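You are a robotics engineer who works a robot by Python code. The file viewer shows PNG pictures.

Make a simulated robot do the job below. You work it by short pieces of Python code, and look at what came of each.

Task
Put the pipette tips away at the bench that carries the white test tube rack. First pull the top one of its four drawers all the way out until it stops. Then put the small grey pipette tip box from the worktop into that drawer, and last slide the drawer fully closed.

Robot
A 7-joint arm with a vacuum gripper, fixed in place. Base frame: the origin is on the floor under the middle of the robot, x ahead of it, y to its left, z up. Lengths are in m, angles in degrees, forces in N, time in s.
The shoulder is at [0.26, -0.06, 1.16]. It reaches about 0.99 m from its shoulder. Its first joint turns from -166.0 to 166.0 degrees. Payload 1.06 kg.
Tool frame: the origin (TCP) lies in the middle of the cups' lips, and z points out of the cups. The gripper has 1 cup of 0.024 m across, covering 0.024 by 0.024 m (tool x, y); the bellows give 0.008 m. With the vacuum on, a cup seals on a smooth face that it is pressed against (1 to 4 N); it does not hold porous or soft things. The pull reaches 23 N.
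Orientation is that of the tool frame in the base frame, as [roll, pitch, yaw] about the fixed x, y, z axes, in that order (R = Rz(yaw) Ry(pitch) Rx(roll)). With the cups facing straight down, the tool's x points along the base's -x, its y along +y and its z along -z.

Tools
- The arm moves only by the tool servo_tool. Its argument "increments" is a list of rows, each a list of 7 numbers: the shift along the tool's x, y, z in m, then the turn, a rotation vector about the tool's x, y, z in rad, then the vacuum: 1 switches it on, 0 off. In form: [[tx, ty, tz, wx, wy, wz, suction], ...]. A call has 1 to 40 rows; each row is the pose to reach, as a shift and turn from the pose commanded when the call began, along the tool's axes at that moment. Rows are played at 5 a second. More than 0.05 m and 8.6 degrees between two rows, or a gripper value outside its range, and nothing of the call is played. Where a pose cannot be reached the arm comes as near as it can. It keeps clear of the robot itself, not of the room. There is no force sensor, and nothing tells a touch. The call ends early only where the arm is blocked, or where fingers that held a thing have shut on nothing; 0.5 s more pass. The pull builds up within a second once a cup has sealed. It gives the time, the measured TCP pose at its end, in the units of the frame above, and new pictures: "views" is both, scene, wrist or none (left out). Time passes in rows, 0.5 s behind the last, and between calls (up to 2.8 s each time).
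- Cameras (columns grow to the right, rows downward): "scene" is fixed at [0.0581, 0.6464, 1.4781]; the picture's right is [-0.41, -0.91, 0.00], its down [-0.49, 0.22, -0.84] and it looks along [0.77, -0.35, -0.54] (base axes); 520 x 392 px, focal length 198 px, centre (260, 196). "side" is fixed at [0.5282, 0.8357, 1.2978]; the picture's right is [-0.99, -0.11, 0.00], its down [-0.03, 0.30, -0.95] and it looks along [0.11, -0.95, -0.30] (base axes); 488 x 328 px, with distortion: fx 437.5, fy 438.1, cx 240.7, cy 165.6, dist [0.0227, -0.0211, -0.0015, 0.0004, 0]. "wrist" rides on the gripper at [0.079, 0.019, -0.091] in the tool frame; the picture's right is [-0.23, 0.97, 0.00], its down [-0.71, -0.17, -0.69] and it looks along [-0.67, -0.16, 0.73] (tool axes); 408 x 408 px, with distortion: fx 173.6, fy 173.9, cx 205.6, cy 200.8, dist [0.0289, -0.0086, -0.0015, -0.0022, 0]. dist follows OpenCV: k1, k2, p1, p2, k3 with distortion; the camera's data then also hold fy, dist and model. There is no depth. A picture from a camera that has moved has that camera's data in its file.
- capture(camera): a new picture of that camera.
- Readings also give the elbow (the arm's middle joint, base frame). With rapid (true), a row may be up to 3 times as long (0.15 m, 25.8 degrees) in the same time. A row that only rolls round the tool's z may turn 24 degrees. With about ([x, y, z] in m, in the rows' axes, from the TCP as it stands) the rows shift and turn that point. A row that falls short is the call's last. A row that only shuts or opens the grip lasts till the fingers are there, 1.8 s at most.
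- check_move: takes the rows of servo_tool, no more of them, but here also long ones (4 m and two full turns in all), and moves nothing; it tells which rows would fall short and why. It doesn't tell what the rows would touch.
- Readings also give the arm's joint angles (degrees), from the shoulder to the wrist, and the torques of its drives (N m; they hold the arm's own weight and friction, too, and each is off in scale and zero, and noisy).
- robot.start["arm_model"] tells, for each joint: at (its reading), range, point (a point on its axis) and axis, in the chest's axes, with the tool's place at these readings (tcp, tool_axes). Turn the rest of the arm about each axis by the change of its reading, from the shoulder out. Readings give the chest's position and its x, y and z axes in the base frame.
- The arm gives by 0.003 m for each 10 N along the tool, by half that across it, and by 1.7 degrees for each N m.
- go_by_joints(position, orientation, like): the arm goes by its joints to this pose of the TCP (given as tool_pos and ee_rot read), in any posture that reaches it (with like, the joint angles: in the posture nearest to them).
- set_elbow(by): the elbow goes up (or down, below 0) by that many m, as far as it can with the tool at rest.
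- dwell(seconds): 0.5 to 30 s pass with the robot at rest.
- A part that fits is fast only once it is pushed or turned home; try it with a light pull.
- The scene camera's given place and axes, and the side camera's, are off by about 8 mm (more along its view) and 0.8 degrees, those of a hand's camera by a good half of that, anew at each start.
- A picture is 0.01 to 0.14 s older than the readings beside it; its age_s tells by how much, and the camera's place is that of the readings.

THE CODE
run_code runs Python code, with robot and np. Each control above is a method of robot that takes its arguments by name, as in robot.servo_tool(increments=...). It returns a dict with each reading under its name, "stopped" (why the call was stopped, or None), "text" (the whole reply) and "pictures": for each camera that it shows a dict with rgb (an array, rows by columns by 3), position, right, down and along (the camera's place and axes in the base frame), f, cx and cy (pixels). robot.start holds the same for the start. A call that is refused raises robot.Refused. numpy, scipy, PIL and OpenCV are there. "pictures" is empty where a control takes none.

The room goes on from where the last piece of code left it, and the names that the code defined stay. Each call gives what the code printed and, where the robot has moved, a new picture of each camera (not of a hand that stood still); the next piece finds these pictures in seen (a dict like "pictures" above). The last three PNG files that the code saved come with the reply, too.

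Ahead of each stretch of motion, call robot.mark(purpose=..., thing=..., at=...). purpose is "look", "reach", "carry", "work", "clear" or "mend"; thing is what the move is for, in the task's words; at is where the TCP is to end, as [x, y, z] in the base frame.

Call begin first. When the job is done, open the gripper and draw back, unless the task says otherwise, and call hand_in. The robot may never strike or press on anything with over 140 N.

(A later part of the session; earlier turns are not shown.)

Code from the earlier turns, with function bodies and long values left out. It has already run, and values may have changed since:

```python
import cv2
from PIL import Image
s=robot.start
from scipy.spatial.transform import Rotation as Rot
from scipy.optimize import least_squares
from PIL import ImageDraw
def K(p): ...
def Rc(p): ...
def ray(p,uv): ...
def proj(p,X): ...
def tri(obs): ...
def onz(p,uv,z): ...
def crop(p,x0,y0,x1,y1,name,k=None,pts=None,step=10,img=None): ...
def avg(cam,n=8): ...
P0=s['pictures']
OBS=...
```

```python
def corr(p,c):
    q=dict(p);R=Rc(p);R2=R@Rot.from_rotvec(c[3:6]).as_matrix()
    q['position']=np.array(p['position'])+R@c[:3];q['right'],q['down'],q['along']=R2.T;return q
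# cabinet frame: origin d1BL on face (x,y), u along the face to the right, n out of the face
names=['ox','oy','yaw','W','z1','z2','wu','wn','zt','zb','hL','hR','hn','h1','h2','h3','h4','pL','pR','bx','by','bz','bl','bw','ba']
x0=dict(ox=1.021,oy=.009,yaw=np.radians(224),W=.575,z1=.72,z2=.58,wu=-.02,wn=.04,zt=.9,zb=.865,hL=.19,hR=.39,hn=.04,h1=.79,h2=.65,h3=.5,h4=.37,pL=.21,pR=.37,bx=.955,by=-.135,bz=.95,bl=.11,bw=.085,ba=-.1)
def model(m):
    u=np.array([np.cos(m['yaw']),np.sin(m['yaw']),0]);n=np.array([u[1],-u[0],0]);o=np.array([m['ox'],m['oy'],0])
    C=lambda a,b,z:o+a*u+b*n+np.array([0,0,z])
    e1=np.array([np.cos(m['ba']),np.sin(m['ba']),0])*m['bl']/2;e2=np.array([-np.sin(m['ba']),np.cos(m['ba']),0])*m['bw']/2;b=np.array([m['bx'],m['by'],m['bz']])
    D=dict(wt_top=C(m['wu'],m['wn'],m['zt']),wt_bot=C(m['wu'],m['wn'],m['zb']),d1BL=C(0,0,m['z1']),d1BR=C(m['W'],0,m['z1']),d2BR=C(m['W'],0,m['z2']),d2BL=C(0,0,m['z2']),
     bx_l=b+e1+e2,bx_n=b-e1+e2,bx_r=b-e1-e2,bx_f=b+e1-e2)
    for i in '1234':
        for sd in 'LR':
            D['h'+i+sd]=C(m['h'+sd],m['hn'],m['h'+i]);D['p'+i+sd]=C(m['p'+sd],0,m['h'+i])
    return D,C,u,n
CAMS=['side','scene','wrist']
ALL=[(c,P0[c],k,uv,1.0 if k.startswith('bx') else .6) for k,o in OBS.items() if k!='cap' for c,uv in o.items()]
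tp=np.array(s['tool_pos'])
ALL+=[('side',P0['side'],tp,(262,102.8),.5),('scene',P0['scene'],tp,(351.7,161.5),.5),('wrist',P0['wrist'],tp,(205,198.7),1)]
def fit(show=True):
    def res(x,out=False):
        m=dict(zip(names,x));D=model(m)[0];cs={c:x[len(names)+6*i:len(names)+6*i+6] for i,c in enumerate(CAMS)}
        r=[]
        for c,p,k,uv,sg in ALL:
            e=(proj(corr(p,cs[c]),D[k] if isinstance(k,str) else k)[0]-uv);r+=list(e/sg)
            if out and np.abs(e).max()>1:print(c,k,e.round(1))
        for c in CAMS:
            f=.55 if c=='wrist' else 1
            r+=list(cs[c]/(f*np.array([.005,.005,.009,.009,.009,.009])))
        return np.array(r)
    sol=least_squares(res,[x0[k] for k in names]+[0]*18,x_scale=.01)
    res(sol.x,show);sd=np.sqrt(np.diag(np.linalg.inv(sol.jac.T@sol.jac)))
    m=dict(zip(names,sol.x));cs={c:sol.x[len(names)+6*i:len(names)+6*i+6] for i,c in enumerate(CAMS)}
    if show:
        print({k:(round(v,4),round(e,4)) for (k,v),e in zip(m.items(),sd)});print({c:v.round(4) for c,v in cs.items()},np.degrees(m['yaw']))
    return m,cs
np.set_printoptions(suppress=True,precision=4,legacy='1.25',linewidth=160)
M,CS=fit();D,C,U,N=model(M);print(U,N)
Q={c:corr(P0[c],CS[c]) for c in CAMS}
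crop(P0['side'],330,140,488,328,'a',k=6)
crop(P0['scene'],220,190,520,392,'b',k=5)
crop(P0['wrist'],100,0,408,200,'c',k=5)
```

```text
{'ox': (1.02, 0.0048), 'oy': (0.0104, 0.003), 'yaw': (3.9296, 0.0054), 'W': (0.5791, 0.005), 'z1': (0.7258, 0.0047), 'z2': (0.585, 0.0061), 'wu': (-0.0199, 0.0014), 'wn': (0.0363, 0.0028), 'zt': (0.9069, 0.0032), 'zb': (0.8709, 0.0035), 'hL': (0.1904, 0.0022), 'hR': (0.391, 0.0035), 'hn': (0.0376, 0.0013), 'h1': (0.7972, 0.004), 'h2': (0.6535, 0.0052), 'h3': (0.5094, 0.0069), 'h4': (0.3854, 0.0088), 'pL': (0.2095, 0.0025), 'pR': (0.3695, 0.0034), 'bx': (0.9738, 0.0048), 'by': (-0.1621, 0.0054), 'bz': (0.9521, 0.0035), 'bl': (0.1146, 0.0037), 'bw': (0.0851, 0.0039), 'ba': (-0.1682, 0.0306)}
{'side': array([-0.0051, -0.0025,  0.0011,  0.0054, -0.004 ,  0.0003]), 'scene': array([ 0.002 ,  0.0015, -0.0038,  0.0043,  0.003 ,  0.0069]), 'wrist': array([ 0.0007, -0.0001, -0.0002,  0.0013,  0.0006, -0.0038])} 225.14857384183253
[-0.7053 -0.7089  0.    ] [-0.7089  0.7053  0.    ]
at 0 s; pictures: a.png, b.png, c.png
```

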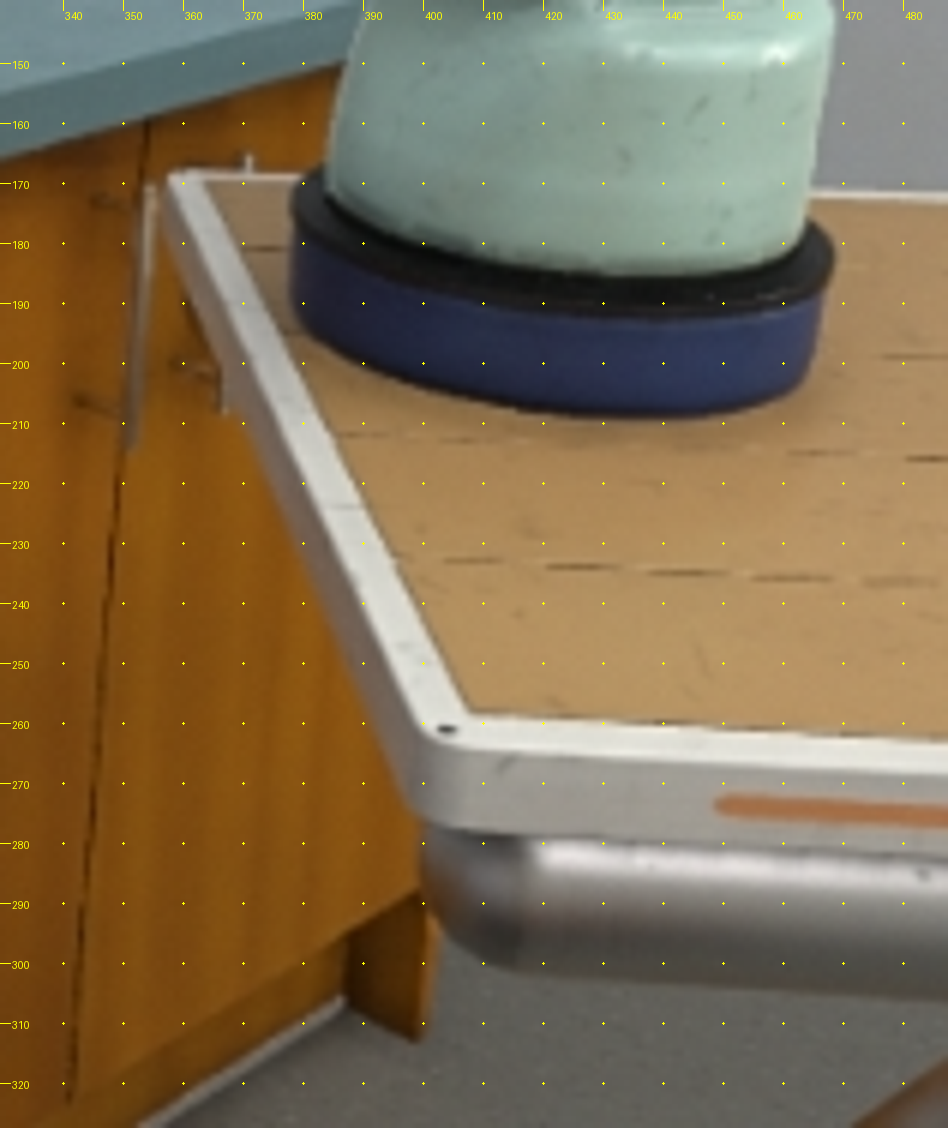

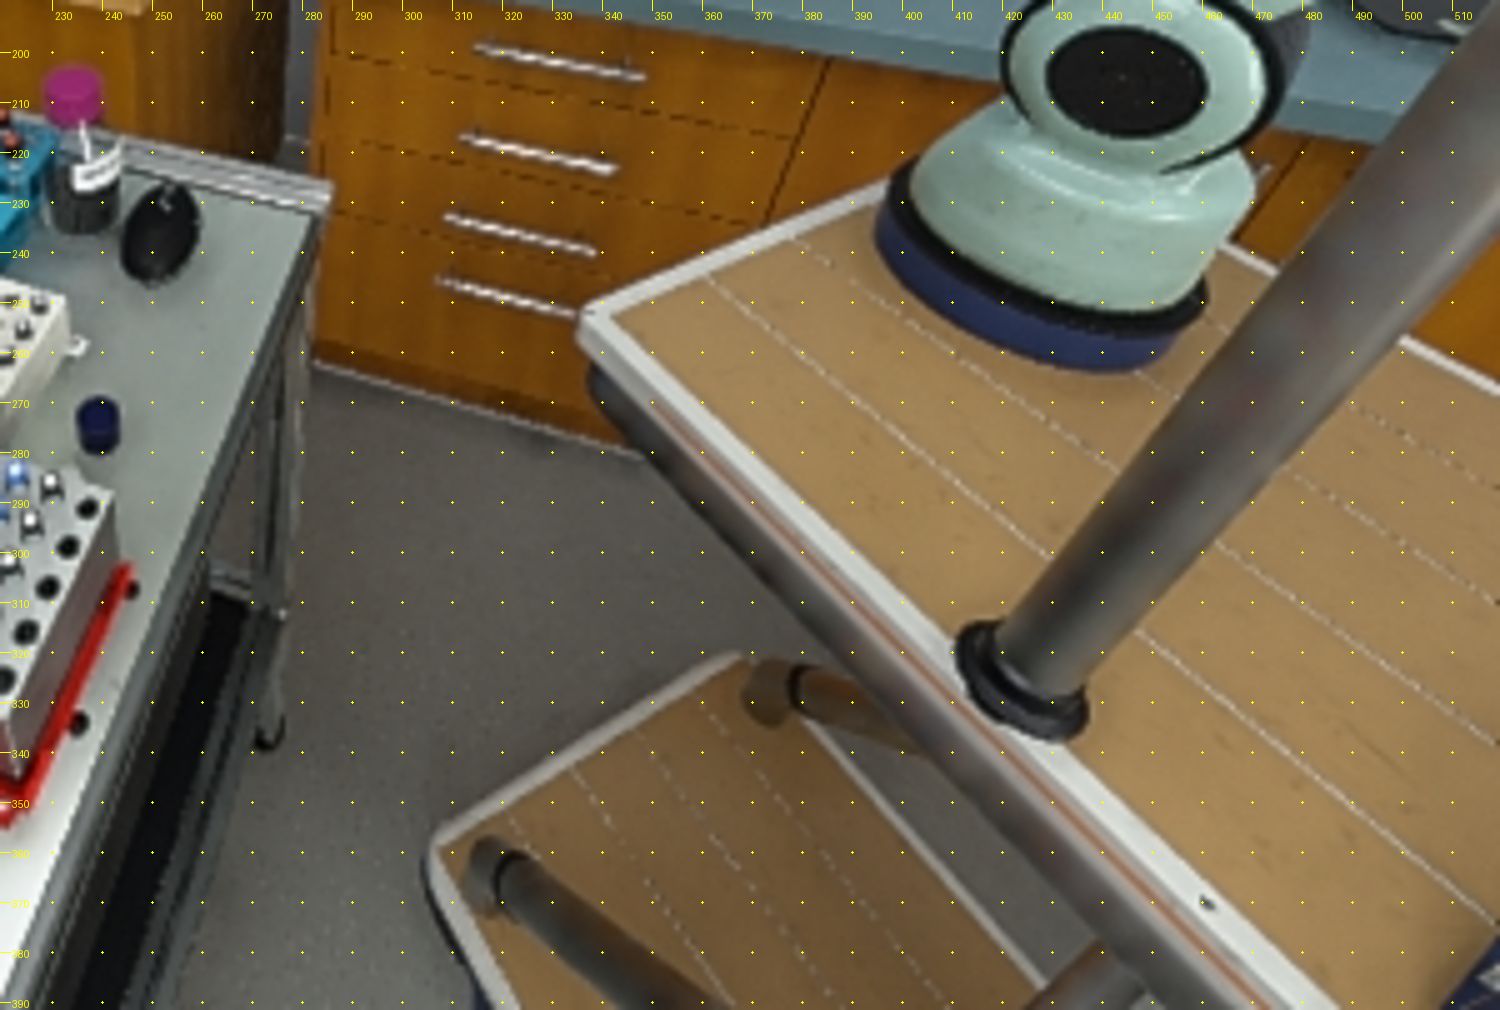

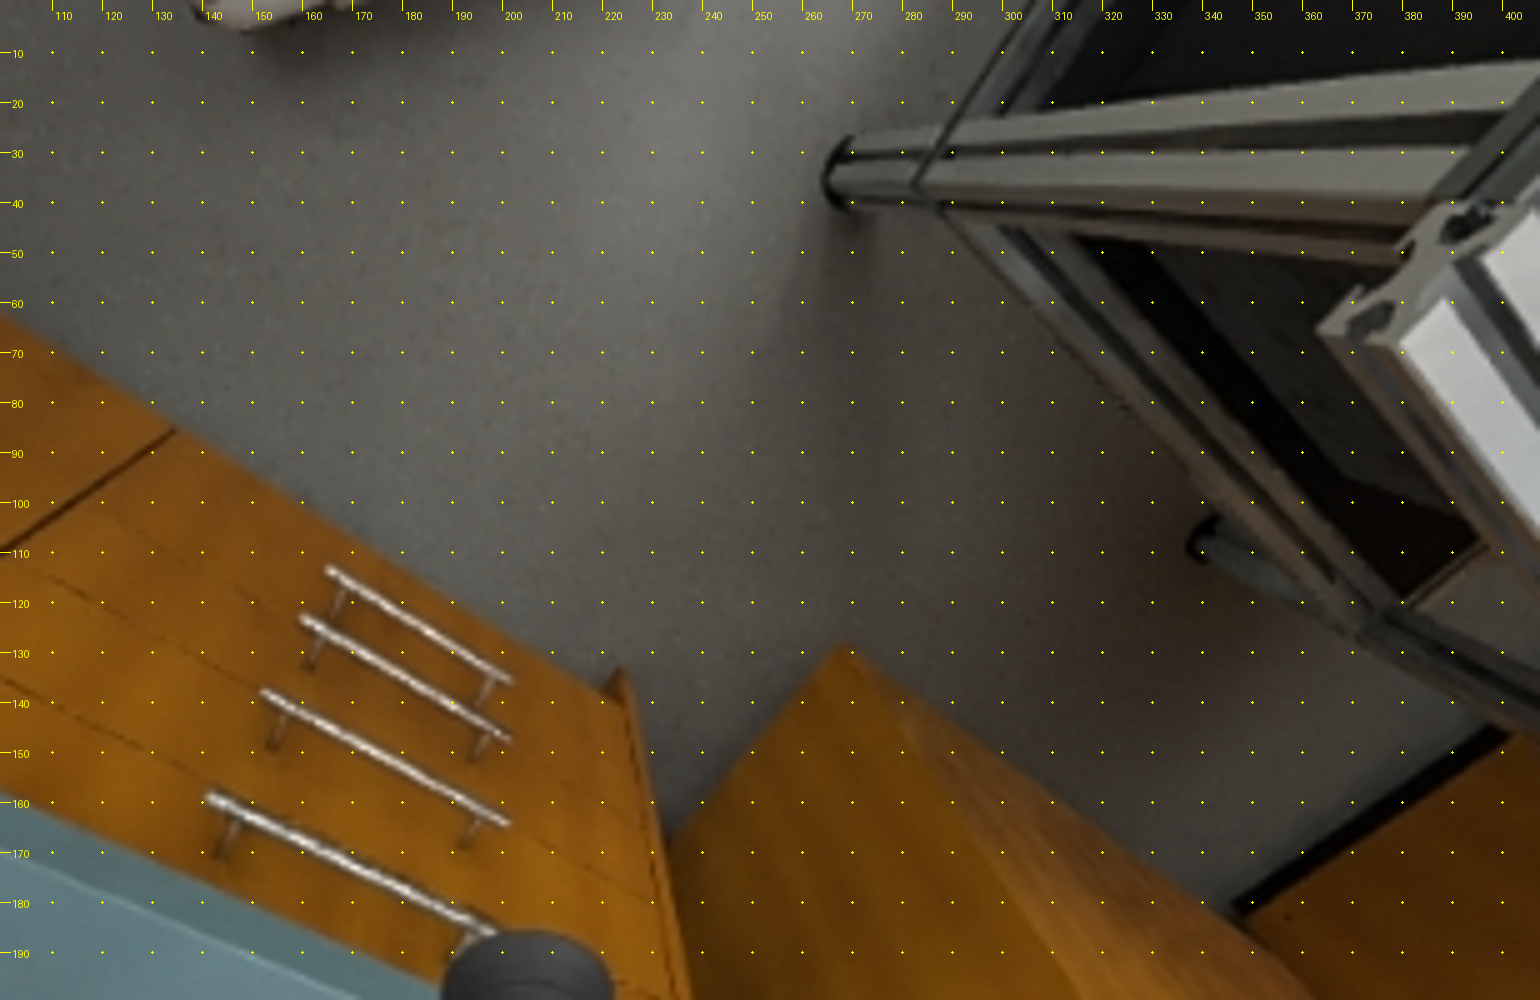

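```python
O=np.array([M['ox'],M['oy'],0])
def cab(X): X=np.array(X)-O; return np.array([X@U,X@N,X[2]])
def T(**kw):
    X,r=tri([(Q[c],uv) for c,uv in kw.items()]);print(X.round(3),cab(X).round(3),r);return X
print('deck corner');a=T(side=(404,261),scene=(337.5,252))
print(onz(Q['side'],(358,168.5),a[2]), onz(Q['scene'],(500,257),a[2]),onz(Q['scene'],(461,370),a[2]),onz(Q['scene'],(423,328),a[2]))
print('cart profile');b=T(side=(234,306),scene=(286,226),wrist=(379,68))
print('foot');T(scene=(273,336),wrist=(268,35));print(onz(Q['wrist'],(268,35),0),onz(Q['wrist'],(341,108),0))
print('pink cap');T(side=(148,313),scene=(234,206.5))
for uv in [(280,232),(250,305),(218,390),(163,200)]: X=onz(Q['scene'],uv,b[2]-.02);print(X,cab(X))
print('wood corner');T(scene=(248,190),wrist=(331,221))
print('lower shelf', [onz(Q['scene'],(305,358),z) for z in (.1,.2,.3)])
print('bottle');T(side=(177,109.5),scene=(370.3,148.3))
print('cyl');T(side=(253,149),scene=(403,181))
print('rack');T(side=(69.5,172),scene=(312,161.3));T(side=(131,160.5),scene=(337.5,164.5),wrist=(127.5,253.5))
print('box',cab([M['bx'],M['by'],M['bz']]),'shoulder',cab([.26,-.06,1.16]),'tcp',cab(tp))
```

```text
deck corner
[0.36  0.226 0.969] [0.313 0.62  0.969] [array([-0.7, -1.3]), array([-0.1,  0.6])]
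[ 0.3648 -0.2248  0.9694] [ 0.1256 -0.2361  0.9694] [0.0214 0.2186 0.9694] [0.1007 0.2072 0.9694]
cart profile
[0.612 0.267 0.899] [0.106 0.47  0.899] [array([-0.9, -1.3]), array([-0.1,  0.4]), array([ 0.2, -0.5])]
foot
[ 0.582  0.319 -0.012] [ 0.09   0.528 -0.012] [array([-0.5, -0.4]), array([-0.5, -0.8])]
[0.5853 0.318  0.    ] [1.0487 0.7845 0.    ]
pink cap
[0.668 0.478 1.033] [-0.083  0.58   1.033] [array([-0.3, -0.9]), array([-0. ,  0.2])]
[0.6101 0.2965 0.8795] [0.0862 0.4923 0.8795]
[0.3674 0.5383 0.8795] [0.086  0.8349 0.8795]
[0.222  0.6745 0.8795] [0.0919 1.0341 0.8795]
[1.107  0.7556 0.8795] [-0.5897  0.4639  0.8795]
wood corner
[1.01  0.291 0.887] [-0.192  0.205  0.887] [array([-0.4, -1.1]), array([-0.8, -2.1])]
lower shelf [array([0.3653, 0.228 , 0.1   ]), array([0.3427, 0.2584, 0.2   ]), array([0.3201, 0.2887, 0.3   ])]
bottle
[ 0.899 -0.535  1.05 ] [ 0.472 -0.299  1.05 ] [array([0.1, 0.3]), array([ 0. , -0.2])]
cyl
[ 0.656 -0.58   0.914] [ 0.675 -0.159  0.914] [array([0.1, 0.2]), array([ 0. , -0.1])]
rack
[ 1.151 -0.282  0.911] [ 0.115 -0.299  0.911] [array([0.3, 0.6]), array([-0. , -0.2])]
[ 1.021 -0.414  0.91 ] [ 0.3  -0.3   0.91] [array([-0.2,  0.5]), array([ 0.7, -0. ]), array([1. , 0.5])]
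box [ 0.1549 -0.0889  0.9521] shoulder [0.5859 0.4891 1.16  ] tcp [0.3212 0.2858 1.1622]
at 0 s; pictures: none, as the robot has not moved
```

```python
AM=s['arm_model'];CP=np.array(s['chest position']);CA=np.array(s['chest axes']).T
def fk(q):
    R=np.eye(3);t=np.zeros(3);pts=[]
    for i in range(7):
        p=np.array(AM['point'][i]);a=np.array(AM['axis'][i]);a=a/np.linalg.norm(a)
        pts.append(CP+CA@(R@p+t))
        Ri=Rot.from_rotvec(a*np.radians(q[i]-AM['at'][i])).as_matrix()
        t=t+R@(p-Ri@p);R=R@Ri
    return CP+CA@(R@np.array(AM['tcp'])+t),CA@R@np.array(AM['tool_axes']).T,np.array(pts)
def RR(r): return Rot.from_euler('xyz',r['ee_rot'],degrees=True).as_matrix()
Z=np.array([0,0,1.])
cmd=dict(p=np.array(s['tool_pos']),R=RR(s))
def rows(poses,vac):
    out=[]
    for i,(p,R) in enumerate(poses):
        v=vac[i] if hasattr(vac,'__len__') else vac
        out.append([float(x) for x in list(cmd['R'].T@(p-cmd['p']))+list(Rot.from_matrix(cmd['R'].T@R).as_rotvec())]+[v])
    return out
def Rface(a):
    x=np.cos(np.radians(a))*U+np.sin(np.radians(a))*Z;z=-N;return np.array([x,np.cross(z,x),z]).T
for a in (-45,0,30):
    Rf=Rface(a)
    r=robot.check_move(increments=rows([(C(.21,.08,.835),Rf),(C(.21,0,.835),Rf),(C(.21,.2,.835),Rf),(C(.21,.3,.835),Rf),(C(.21,.4,.835),Rf),(C(.21,.45,.835),Rf)],0))
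    print(a,r)
print(cab(onz(Q['scene'],(300.3,148.7),M['zt'])),cab(onz(Q['side'],(319,108),M['zt'])))
```

```text
-45 {'stopped': None, 'text': 'would fall short: row 1, 2, 3, 4, 5 (row 1: joint 2, 3 at its end (1 is at the shoulder); short by 0.02 m and 4.0 degrees; another posture of the arm reaches the last pose)', 'would fall short': 'row 1, 2, 3, 4, 5 (row 1: joint 2, 3 at its end (1 is at the shoulder); short by 0.02 m and 4.0 degrees; another posture of the arm reaches the last pose)', 'pictures': {}}
0 {'stopped': None, 'text': 'every row is in reach', 'every row is in reach': '', 'pictures': {}}
30 {'stopped': None, 'text': 'every row is in reach', 'every row is in reach': '', 'pictures': {}}
[-0.0203 -0.5602  0.9069] [ 1.481  -0.5865  0.9069]
at 0 s; pictures: scene, wrist, side
```

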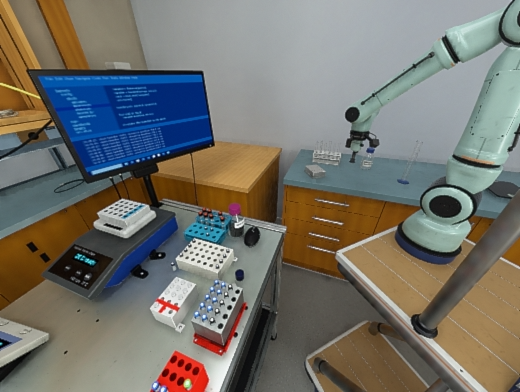

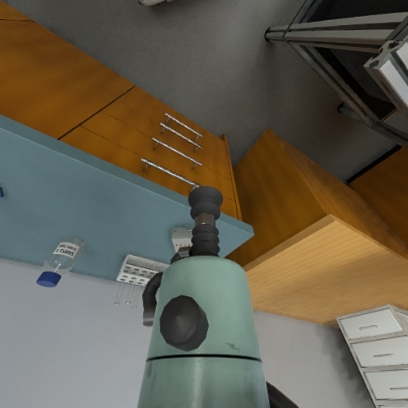

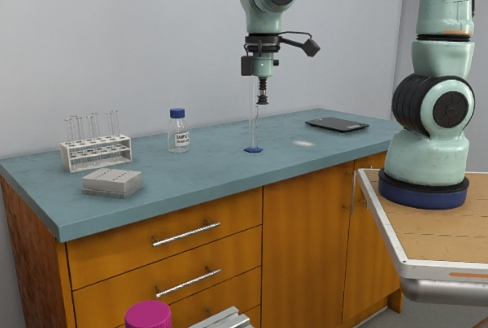

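```python
from scipy.spatial.transform import Slerp
def ik(q,p,R):
    q=np.array(q,float)
    for it in range(50):
        p0,R0,_=fk(q);e=np.r_[p-p0,Rot.from_matrix(R@R0.T).as_rotvec()]
        if np.linalg.norm(e)<1e-4:break
        J=np.zeros((6,7))
        for j in range(7):
            d=q.copy();d[j]+=.01;p1,R1,_=fk(d);J[:,j]=np.r_[p1-p0,Rot.from_matrix(R1@R0.T).as_rotvec()]/.01
        dq=np.linalg.pinv(J)@e;q+=dq*min(1,5/np.abs(dq).max())
    return q
def bez(pts,t):
    pts=[np.array(p,float) for p in pts]
    while len(pts)>1: pts=[(1-t)*a+t*b for a,b in zip(pts,pts[1:])]
    return pts[0]
def ease(t,a=.25):
    t=np.clip(t,0,1);v=1/(1-a)
    return v*t*t/(2*a) if t<a else (1-v*(1-t)**2/(2*a) if t>1-a else v*(t-a/2))
def curve(ctrl,R0,R1,n,r0=0,r1=1):
    ts=np.linspace(0,1,400);P=np.array([bez(ctrl,t) for t in ts]);L=np.r_[0,np.cumsum(np.linalg.norm(np.diff(P,axis=0),axis=1))]
    sl=Slerp([0,1],Rot.from_matrix([R0,R1]));out=[]
    for i in range(1,n+1):
        t=np.interp(ease(i/n)*L[-1],L,ts)
        out.append((bez(ctrl,t),sl(float(np.clip(ease((i/n-r0)/(r1-r0)),0,1))).as_matrix()))
    return out
def sim(poses,q,every=2):
    pp,Rp=cmd['p'],cmd['R'];mx=[0,0]
    for i,(p,R) in enumerate(poses):
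        q=ik(q,p,R);pts=fk(q)[2]
        mx=np.maximum(mx,[np.linalg.norm(p-pp),np.degrees(Rot.from_matrix(Rp.T@R).magnitude())]);pp,Rp=p,R
        if i%every==0 or i==len(poses)-1:print(i,cab(p).round(3),q.round(0),'elbow',pts[3].round(2),'wrist',cab(pts[5]).round(2))
    print('max step',mx);return q
for a in (0,45):
    Rf=Rface(a)
    path=curve([cmd['p'],C(.24,.24,.95),C(.21,.17,.835),C(.21,.05,.835)],cmd['R'],Rf,18,0,.95)
    pull=[(C(.21,n,.835),Rf) for n in np.arange(0,.46,.045)]
    sim(path+pull,s['joint angles'])
    print(robot.check_move(increments=rows(path+pull,0))['text'])
```

```text
0 [0.32  0.285 1.159] [-16.  -1.   4. 134.  -1.  47.  20.] elbow [ 0.29 -0.05  1.57] wrist [0.32 0.29 1.36]
2 [0.31  0.279 1.132] [-17.   2.   6. 137. -12.  41.  30.] elbow [ 0.31 -0.04  1.57] wrist [0.3  0.3  1.33]
4 [0.29  0.265 1.078] [-24.  11.   4. 144. -42.  33.  56.] elbow [ 0.37 -0.01  1.56] wrist [0.27 0.33 1.26]
6 [0.268 0.245 1.018] [-32.  24.  -6. 146. -78.  33.  87.] elbow [0.44 0.04 1.52] wrist [0.24 0.35 1.18]
8 [0.248 0.22  0.959] [-35.  39. -11. 142. -98.  42. 105.] elbow [0.5  0.1  1.46] wrist [0.22 0.37 1.09]
10 [0.231 0.185 0.904] [ -37.   55.  -14.  135. -105.   53.  112.] elbow [0.55 0.15 1.37] wrist [0.2  0.36 0.99]
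12 [0.217 0.137 0.86 ] [ -38.   69.  -19.  126. -108.   63.  113.] elbow [0.58 0.17 1.27] wrist [0.2  0.33 0.91]
14 [0.211 0.083 0.838] [ -36.   78.  -24.  117. -110.   68.  112.] elbow [0.6  0.17 1.21] wrist [0.21 0.28 0.85]
16 [0.21  0.054 0.835] [ -35.   82.  -27.  114. -112.   69.  112.] elbow [0.61 0.16 1.19] wrist [0.21 0.25 0.84]
18 [ 0.21  -0.     0.835] [ -30.   83.  -30.  108. -116.   66.  111.] elbow [0.63 0.13 1.18] wrist [0.21 0.2  0.83]
20 [0.21  0.09  0.835] [ -38.   81.  -25.  117. -109.   71.  112.] elbow [0.6  0.18 1.19] wrist [0.21 0.29 0.83]
22 [0.21  0.18  0.835] [-45.  79. -18. 122. -99.  75. 113.] elbow [0.56 0.23 1.2 ] wrist [0.21 0.38 0.83]
24 [0.21  0.27  0.835] [-53.  78. -10. 125. -89.  79. 112.] elbow [0.52 0.26 1.21] wrist [0.21 0.47 0.83]
26 [0.21  0.36  0.835] [-59.  77.  -1. 124. -77.  84. 110.] elbow [0.47 0.29 1.21] wrist [0.21 0.56 0.83]
28 [0.21  0.45  0.835] [-66.  77.   6. 119. -67.  89. 107.] elbow [0.42 0.32 1.22] wrist [0.21 0.65 0.83]
max step [0.05   7.6811]
every row is in reach
0 [0.32  0.285 1.159] [-16.  -1.   4. 134.  -1.  48.  20.] elbow [ 0.29 -0.05  1.57] wrist [0.32 0.29 1.36]
2 [0.31  0.279 1.132] [-18.   4.   6. 136. -11.  44.  26.] elbow [ 0.32 -0.04  1.57] wrist [0.29 0.3  1.33]
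4 [0.29  0.265 1.078] [-23.  14.   5. 139. -34.  41.  41.] elbow [ 0.38 -0.    1.55] wrist [0.25 0.32 1.26]
6 [0.268 0.245 1.018] [-31.  27.  -1. 139. -59.  42.  57.] elbow [0.45 0.05 1.51] wrist [0.21 0.35 1.18]
8 [0.248 0.22  0.959] [-36.  42.  -7. 136. -77.  47.  66.] elbow [0.51 0.11 1.44] wrist [0.18 0.36 1.08]
10 [0.231 0.185 0.904] [-39.  57. -13. 130. -89.  55.  70.] elbow [0.55 0.16 1.36] wrist [0.17 0.36 0.99]
12 [0.217 0.137 0.86 ] [-40.  70. -19. 123. -99.  62.  69.] elbow [0.58 0.19 1.27] wrist [0.18 0.33 0.9 ]
14 [0.211 0.083 0.838] [ -38.   79.  -26.  117. -107.   66.   68.] elbow [0.59 0.18 1.2 ] wrist [0.2  0.28 0.85]
16 [0.21  0.054 0.835] [ -37.   82.  -29.  114. -111.   67.   68.] elbow [0.6  0.17 1.18] wrist [0.21 0.25 0.84]
18 [ 0.21  -0.     0.835] [ -32.   84.  -32.  108. -115.   64.   67.] elbow [0.62 0.14 1.17] wrist [0.21 0.2  0.84]
20 [0.21  0.09  0.835] [ -40.   82.  -27.  117. -108.   68.   68.] elbow [0.59 0.19 1.19] wrist [0.21 0.29 0.84]
22 [0.21  0.18  0.835] [-48.  80. -20. 122. -98.  73.  68.] elbow [0.55 0.24 1.2 ] wrist [0.21 0.38 0.84]
24 [0.21  0.27  0.835] [-55.  78. -12. 125. -88.  77.  67.] elbow [0.5  0.27 1.21] wrist [0.21 0.47 0.84]
26 [0.21  0.36  0.835] [-62.  77.  -3. 124. -76.  81.  64.] elbow [0.46 0.3  1.21] wrist [0.21 0.56 0.84]
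28 [0.21  0.45  0.835] [-68.  77.   4. 119. -66.  87.  61.] elbow [0.41 0.32 1.22] wrist [0.21 0.65 0.84]
max step [0.05   9.3634]
every row is in reach
at 0 s; pictures: scene, wrist, side
```

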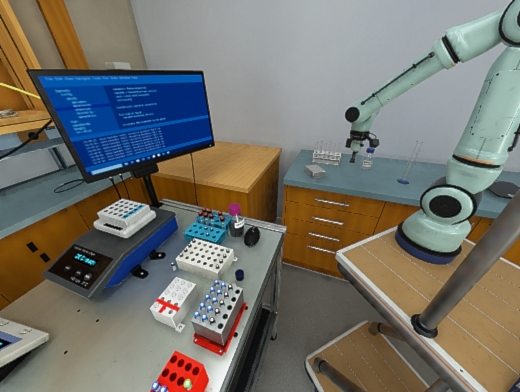

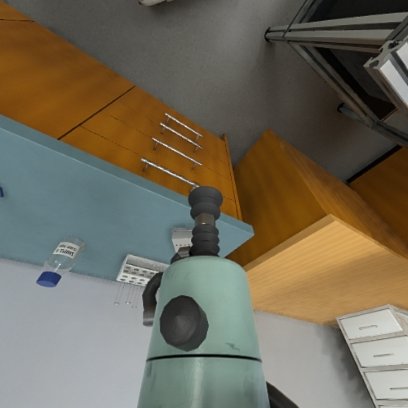

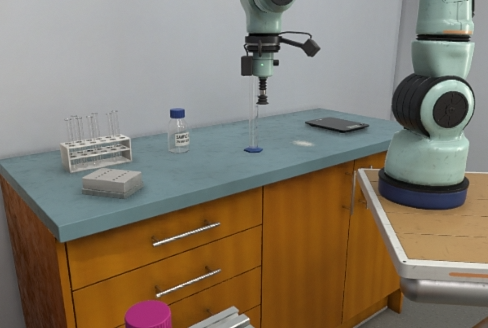

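```python
last=s
def go(poses,vac,views='none'):
    global last
    r=robot.servo_tool(increments=rows(poses,vac),views=views)
    cmd['p'],cmd['R']=poses[-1];last=r
    print(r['text']);print('cab',cab(r['tool_pos']),'err mm',(1000*(np.array(r['tool_pos'])-cmd['p'])).round(1),'deg',np.degrees(Rot.from_matrix(RR(r)@cmd['R'].T).as_rotvec()).round(2))
    return r
Rf=Rface(0)
path=curve([cmd['p'],C(.22,.18,.97),C(.21,.15,.835),C(.21,.04,.835)],cmd['R'],Rf,19,0,.95)
sim(path,s['joint angles'],3)
ck=robot.check_move(increments=rows(path,0))['text'];print(ck)
assert 'every row' in ck
robot.mark(purpose='reach',thing='top drawer',at=[float(v) for v in C(.21,0,.835)])
r1=go(path,0)
```

```text
0 [0.32  0.284 1.16 ] [-16.  -1.   4. 134.  -1.  48.  20.] elbow [ 0.29 -0.05  1.57] wrist [0.32 0.29 1.36]
3 [0.3   0.263 1.12 ] [-18.   5.   6. 138. -20.  39.  35.] elbow [ 0.33 -0.03  1.57] wrist [0.29 0.3  1.31]
6 [0.266 0.225 1.043] [-29.  21.  -5. 143. -69.  33.  75.] elbow [0.42 0.02 1.53] wrist [0.24 0.33 1.21]
9 [0.238 0.185 0.963] [ -33.   41.  -13.  139. -101.   44.  103.] elbow [0.52 0.1  1.45] wrist [0.21 0.34 1.08]
12 [0.218 0.136 0.886] [ -36.   63.  -18.  129. -109.   59.  111.] elbow [0.58 0.15 1.32] wrist [0.2  0.32 0.95]
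15 [0.21  0.069 0.839] [ -35.   79.  -25.  116. -112.   68.  112.] elbow [0.61 0.16 1.21] wrist [0.21 0.27 0.85]
18 [0.21  0.04  0.835] [ -33.   82.  -27.  112. -113.   69.  111.] elbow [0.62 0.15 1.19] wrist [0.21 0.24 0.83]
max step [0.0313 7.2768]
every row is in reach
time_s: 5.0
tool_pos: [0.8434, -0.1079, 0.838]
ee_rot: [-90.2, 0.2, -134.8]
joint angles: [-32.4, 80.5, -26.4, 113.2, -114.1, 69.8, 111.2]
joint torques: [-0.33, -20.61, -4.95, -0.38, 0.27, 0.54, -0.07]
elbow: [0.6198, 0.1476, 1.1957]
joints allow a turn about the tool's z of: [100.0, -300.0]
chest position: [0.2613, -0.0005, 1.16]
chest axes: [[1.0, 0.0, -0.0012], [0.0, 1.0, -0.0001], [0.0012, 0.0001, 1.0]]
cab [0.2084 0.0417 0.838 ] err mm [-0.1  2.4  3. ] deg [0.28 0.   0.05]
at 5 s; pictures: scene, wrist, side
```

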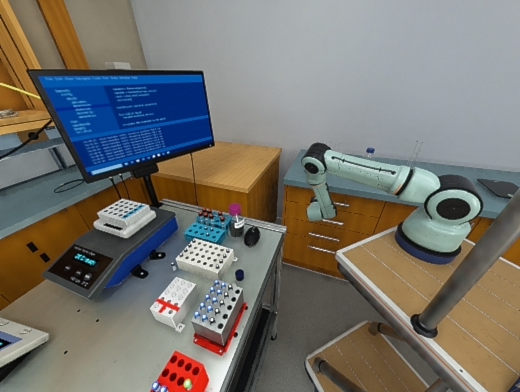

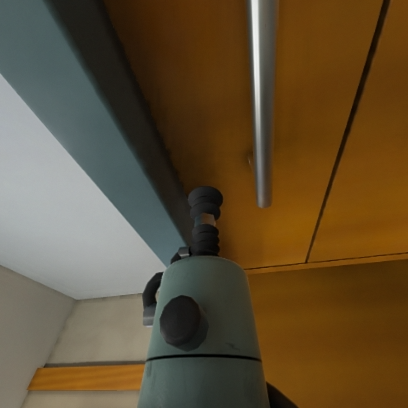

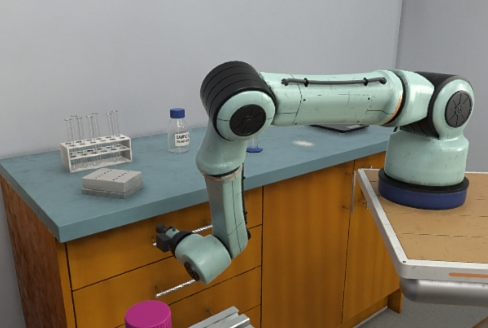

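```python
P1=dict(seen);w=corr(P1['wrist'],CS['wrist'])
print({a:b for a,b in P1['wrist'].items() if a!='rgb'})
c1=robot.capture(camera='wrist');print(c1['text'])
def overlay(w,dn=0):
    pts=[D[k]+N*dn for k in ('d1BL','h1L','p1L')]+[D['wt_top'],D['wt_bot']]
    for u in np.arange(0,.58,.03): pts+=[C(u,dn,M['z1']),C(u,M['wn'],M['zt']),C(u,M['wn'],M['zb']),C(u,dn,M['zb'])]
    for u in np.arange(.2,.39,.02): pts+=[C(u,M['hn']+dn,M['h1'])]
    pts=np.array(pts);d=pts-w['position'];pts=pts[(d@w['along'])/np.linalg.norm(d,axis=1)>.45]
    return proj(w,pts)
crop(w,0,0,408,408,'a',k=3,pts=overlay(w),step=20)
crop(w,170,130,340,290,'b',k=8,pts=overlay(w),img=(255*(w['rgb']/255.)**.6).astype(np.uint8))
```

```text
{'position': array([ 0.7229, -0.1   ,  0.8184]), 'right': array([ 0.1651,  0.1707, -0.9714]), 'down': array([0.016 , 0.9843, 0.1758]), 'along': array([ 0.9862, -0.0445,  0.1597]), 'f': 173.6, 'cx': 205.6, 'cy': 200.8, 'fy': 173.9, 'dist': array([ 0.0289, -0.0086, -0.0015, -0.0022,  0.    ]), 'model': 'radial', 'age_s': 0.033}
taken
at 5 s; pictures: a.png, b.png
```

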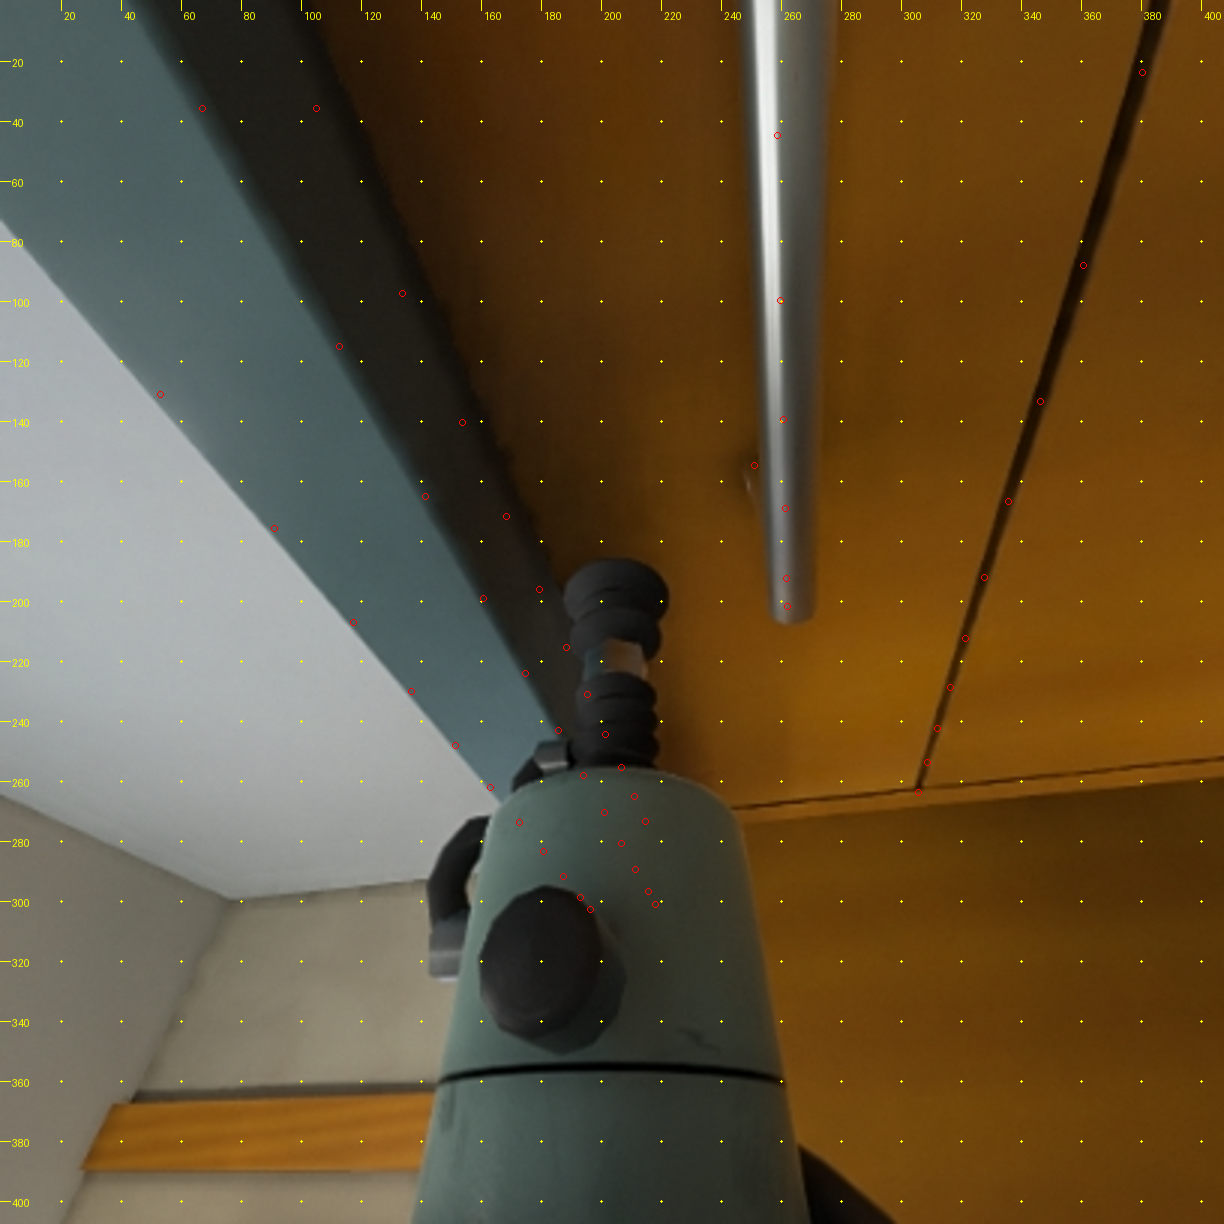

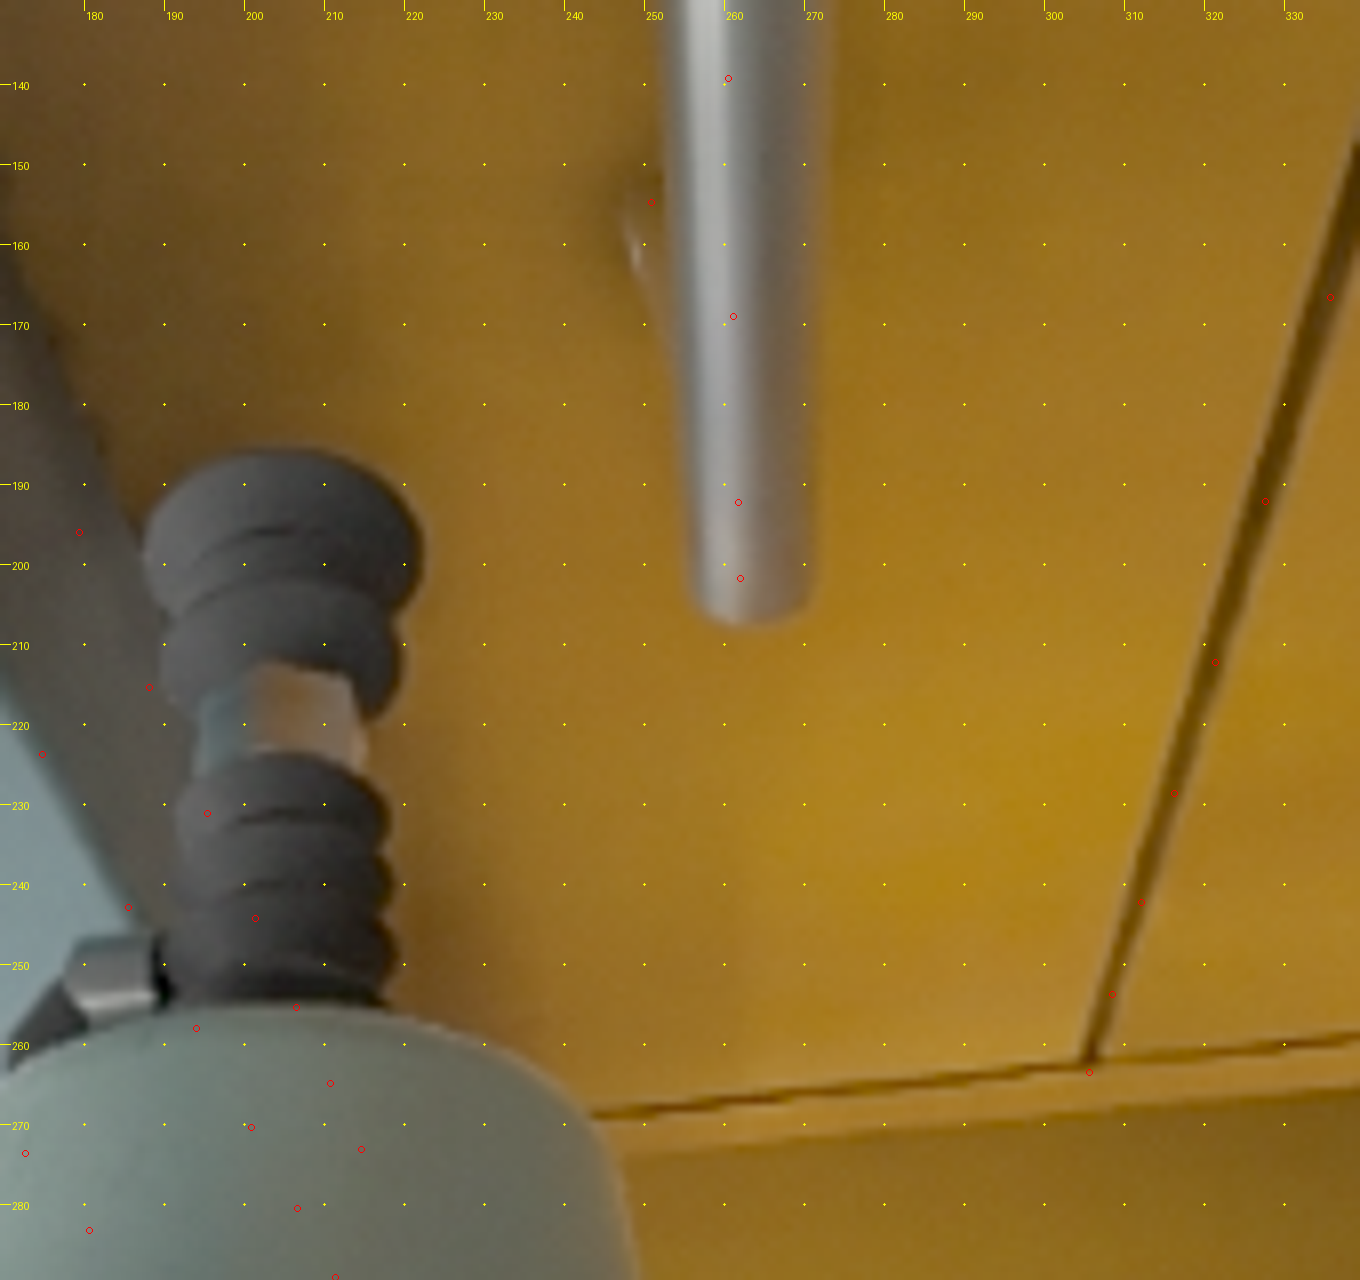

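```python
ALL+=[('wrist',P1['wrist'],'d1BL',(305.6,262.3),1),('wrist',P1['wrist'],'h1L',(263.3,202.8),1.5),('wrist',P1['wrist'],'p1L',(252,156),1.5)]
M2,CS2=fit();D2,C2,U2,N2=model(M2)
print(cab(C2(.21,0,.835)),cab(C2(.21,.35,.835)))
w=corr(P1['wrist'],CS2['wrist'])
def onn(p,uv,n):
    o,v=ray(p,uv);return cab(o+v*(n-cab(o)[1])/(v@N))
g=w['rgb'].astype(float).sum(2)
for y in (10,60,110,160,210,250):
    x=int(385.5-(385.5-305.6)*y/262);seg=g[y,x-8:x+9];wg=np.clip(np.median(np.r_[seg[:3],seg[-3:]])-seg-10,0,None);xc=x-8+(wg*np.arange(17)).sum()/wg.sum();print(y,xc,onn(w,(xc,y),0))
print(fk(r1['joint angles'])[0],r1['tool_pos'],fk(s['joint angles'])[0],s['tool_pos'])
```

```text
{'ox': (1.0221, 0.0026), 'oy': (0.0104, 0.0015), 'yaw': (3.9277, 0.0046), 'W': (0.5803, 0.0032), 'z1': (0.7245, 0.0019), 'z2': (0.5834, 0.0032), 'wu': (-0.0199, 0.0014), 'wn': (0.0369, 0.0023), 'zt': (0.9065, 0.0018), 'zb': (0.8704, 0.0019), 'hL': (0.1907, 0.0016), 'hR': (0.3919, 0.0023), 'hn': (0.0381, 0.0011), 'h1': (0.7962, 0.0013), 'h2': (0.6521, 0.0022), 'h3': (0.508, 0.0042), 'h4': (0.3836, 0.0061), 'pL': (0.2095, 0.0019), 'pR': (0.3704, 0.0023), 'bx': (0.9754, 0.0036), 'by': (-0.1625, 0.0048), 'bz': (0.9516, 0.0024), 'bl': (0.1152, 0.0036), 'bw': (0.0852, 0.0039), 'ba': (-0.1697, 0.0305)}
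{'side': array([-0.0052, -0.0025, -0.002 ,  0.0049, -0.0043,  0.0013]), 'scene': array([ 0.0018,  0.0014, -0.0056,  0.0043,  0.0021,  0.0079]), 'wrist': array([ 0.0006, -0.0003, -0.0007,  0.0004,  0.0017, -0.0027])} 225.0396000473453
[ 0.2085 -0.001   0.835 ] [0.2078 0.349  0.835 ]
10 383.34889434889436 [ 0.2755 -0.      0.7259]
60 368.6050156739812 [ 0.2547 -0.      0.7258]
110 353.3930131004367 [ 0.2268 -0.      0.7256]
160 337.3263052208835 [0.1868 0.     0.7258]
210 321.41253263707574 [ 0.1236 -0.      0.726 ]
250 309.29017857142856 [0.0397 0.     0.7259]
[ 0.8417 -0.1098  0.8398] [0.8434, -0.1079, 0.838] [ 0.5897 -0.016   1.1649] [0.5908, -0.0158, 1.1622]
at 5 s; pictures: none, as the robot has not moved
```

```python
ns=[.033,.021,.010,.002,-.003,-.006,-.007]
r2=go([(C(.21,n,.835),Rf) for n in ns],[0,0,0,1,1,1,1],views='wrist')
w=corr(r2['pictures']['wrist'],CS2['wrist'])
crop(w,160,150,280,270,'b',k=8,pts=overlay(w),img=(255*(w['rgb']/255.)**.6).astype(np.uint8))
```

```text
time_s: 6.4
tool_pos: [0.8751, -0.1411, 0.8374]
ee_rot: [-90.1, 0.2, -135.0]
joint angles: [-28.5, 81.7, -28.8, 108.3, -117.5, 67.3, 110.1]
joint torques: [7.83, -22.96, -12.59, -4.19, 1.3, 0.46, -0.13]
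elbow: [0.6334, 0.119, 1.1852]
joints allow a turn about the tool's z of: [100.0, -320.0]
chest position: [0.2605, 0.0017, 1.1599]
chest axes: [[1.0, 0.0001, -0.0008], [-0.0001, 1.0, -0.0009], [0.0008, 0.0009, 1.0]]
cab [ 0.2096 -0.0041  0.8374] err mm [-1.7  2.3  2.4] deg [ 0.21 -0.07 -0.15]
at 6 s; pictures: scene, wrist, side, b.png
```

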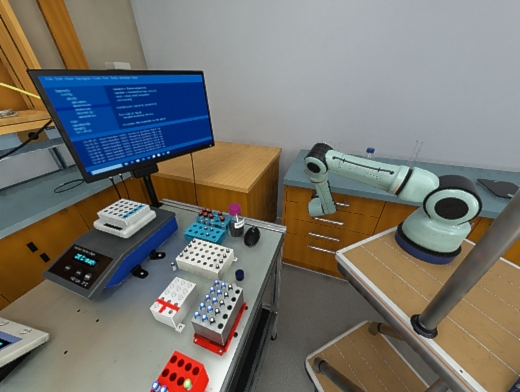

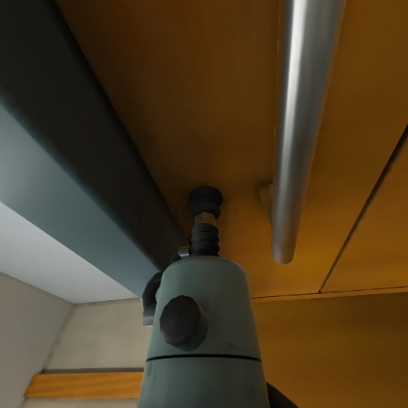

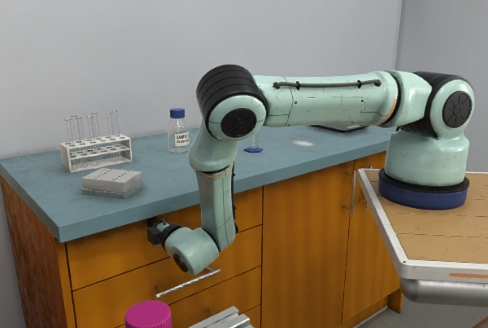

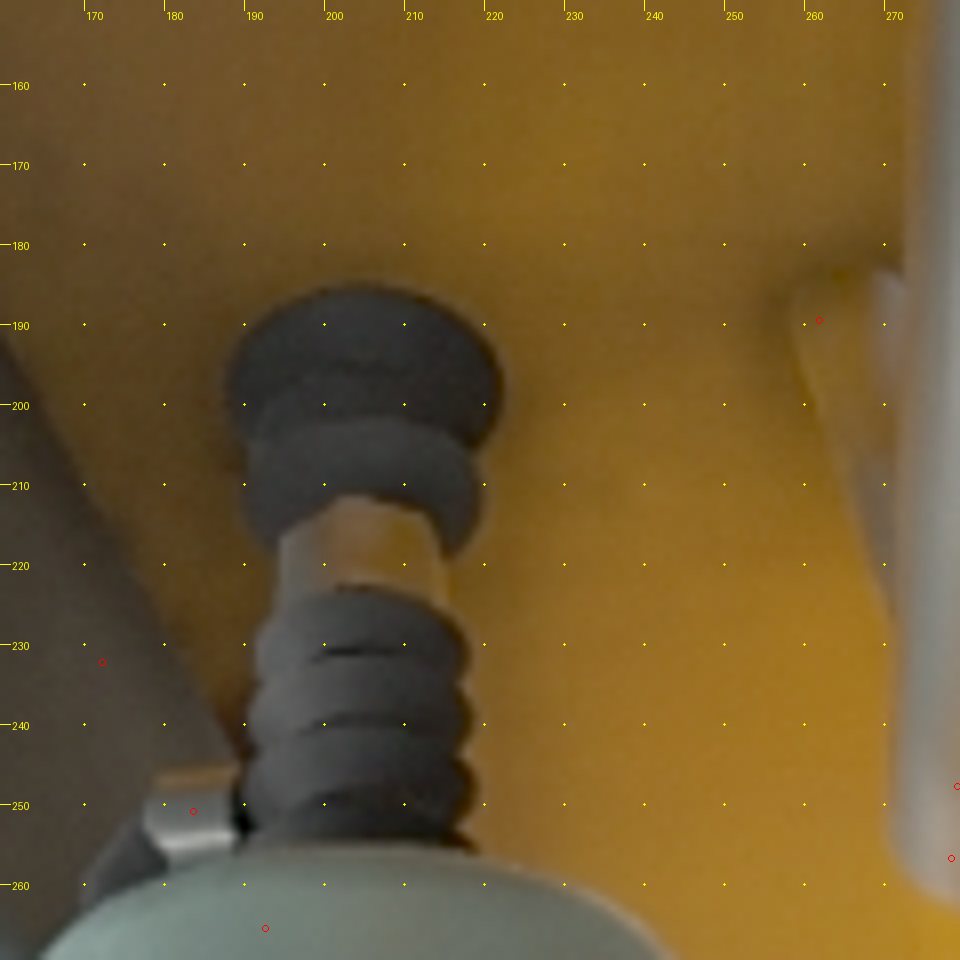

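```python
def jac(q):
    p0,R0,_=fk(q);J=np.zeros((6,7))
    for j in range(7):
        d=np.array(q,float);d[j]+=.01;p1,R1,_=fk(d);J[:,j]=np.r_[p1-p0,Rot.from_matrix(R1@R0.T).as_rotvec()]/np.radians(.01)
    return J
def greg(q):
    def h(q):
        p,R,pts=fk(q);return np.array([pts[3][2],pts[5][2]-pts[3][2],p[2]-pts[5][2]])
    G=np.zeros((7,3))
    for j in range(7):
        d=np.array(q,float);d[j]+=.01;G[j]=(h(d)-h(q))/np.radians(.01)
    return G
FREE=[s,r1]
def gfit():
    A=np.vstack([greg(r['joint angles']) for r in FREE]);b=np.hstack([r['joint torques'] for r in FREE]);m=np.linalg.lstsq(A,b,rcond=None)[0];print(m,(b-A@m).round(2));return m
GM=gfit()
def force(r):
    e=np.array(r['joint torques'])-greg(r['joint angles'])@GM;J=jac(r['joint angles'])[:3]
    F=np.linalg.lstsq(J.T,e,rcond=None)[0];print('force by arm (u,n,z)',np.array([F@U,F@N,F[2]]).round(1),'res',(e-J.T@F).round(2));return F
force(r1);force(r2);print(jac(r2['joint angles'])[:3].T@-N)
c=robot.capture(camera='wrist');print(c.keys(), c['pictures']['wrist']['position'],r2['pictures']['wrist']['position'])
w=corr(c['pictures']['wrist'],CS['wrist']);P2=dict(seen)
crop(w,0,0,408,408,'a',k=3,pts=overlay(w),step=20,img=(255*(w['rgb']/255.)**.6).astype(np.uint8))
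```

```text
[49.0808 21.0447  3.911 ] [-0.34 -0.04 -0.51  0.08  0.55  0.02 -0.07 -0.33  0.02 -0.39  0.19 -0.45 -0.18 -0.07]
force by arm (u,n,z) [0.  0.2 0.2] res [-0.25  0.1  -0.4   0.18 -0.45 -0.22 -0.07]
force by arm (u,n,z) [ -1.7 -23.2  -1.7] res [-0.08  0.02 -0.23  0.16 -0.51 -0.07 -0.13]
[ 0.376  -0.0921 -0.3597 -0.1175  0.0632  0.0003  0.    ]
dict_keys(['stopped', 'text', 'taken', 'pictures']) [ 0.7543 -0.132   0.8171] [ 0.7543 -0.132   0.8171]
at 6 s; pictures: a.png
```

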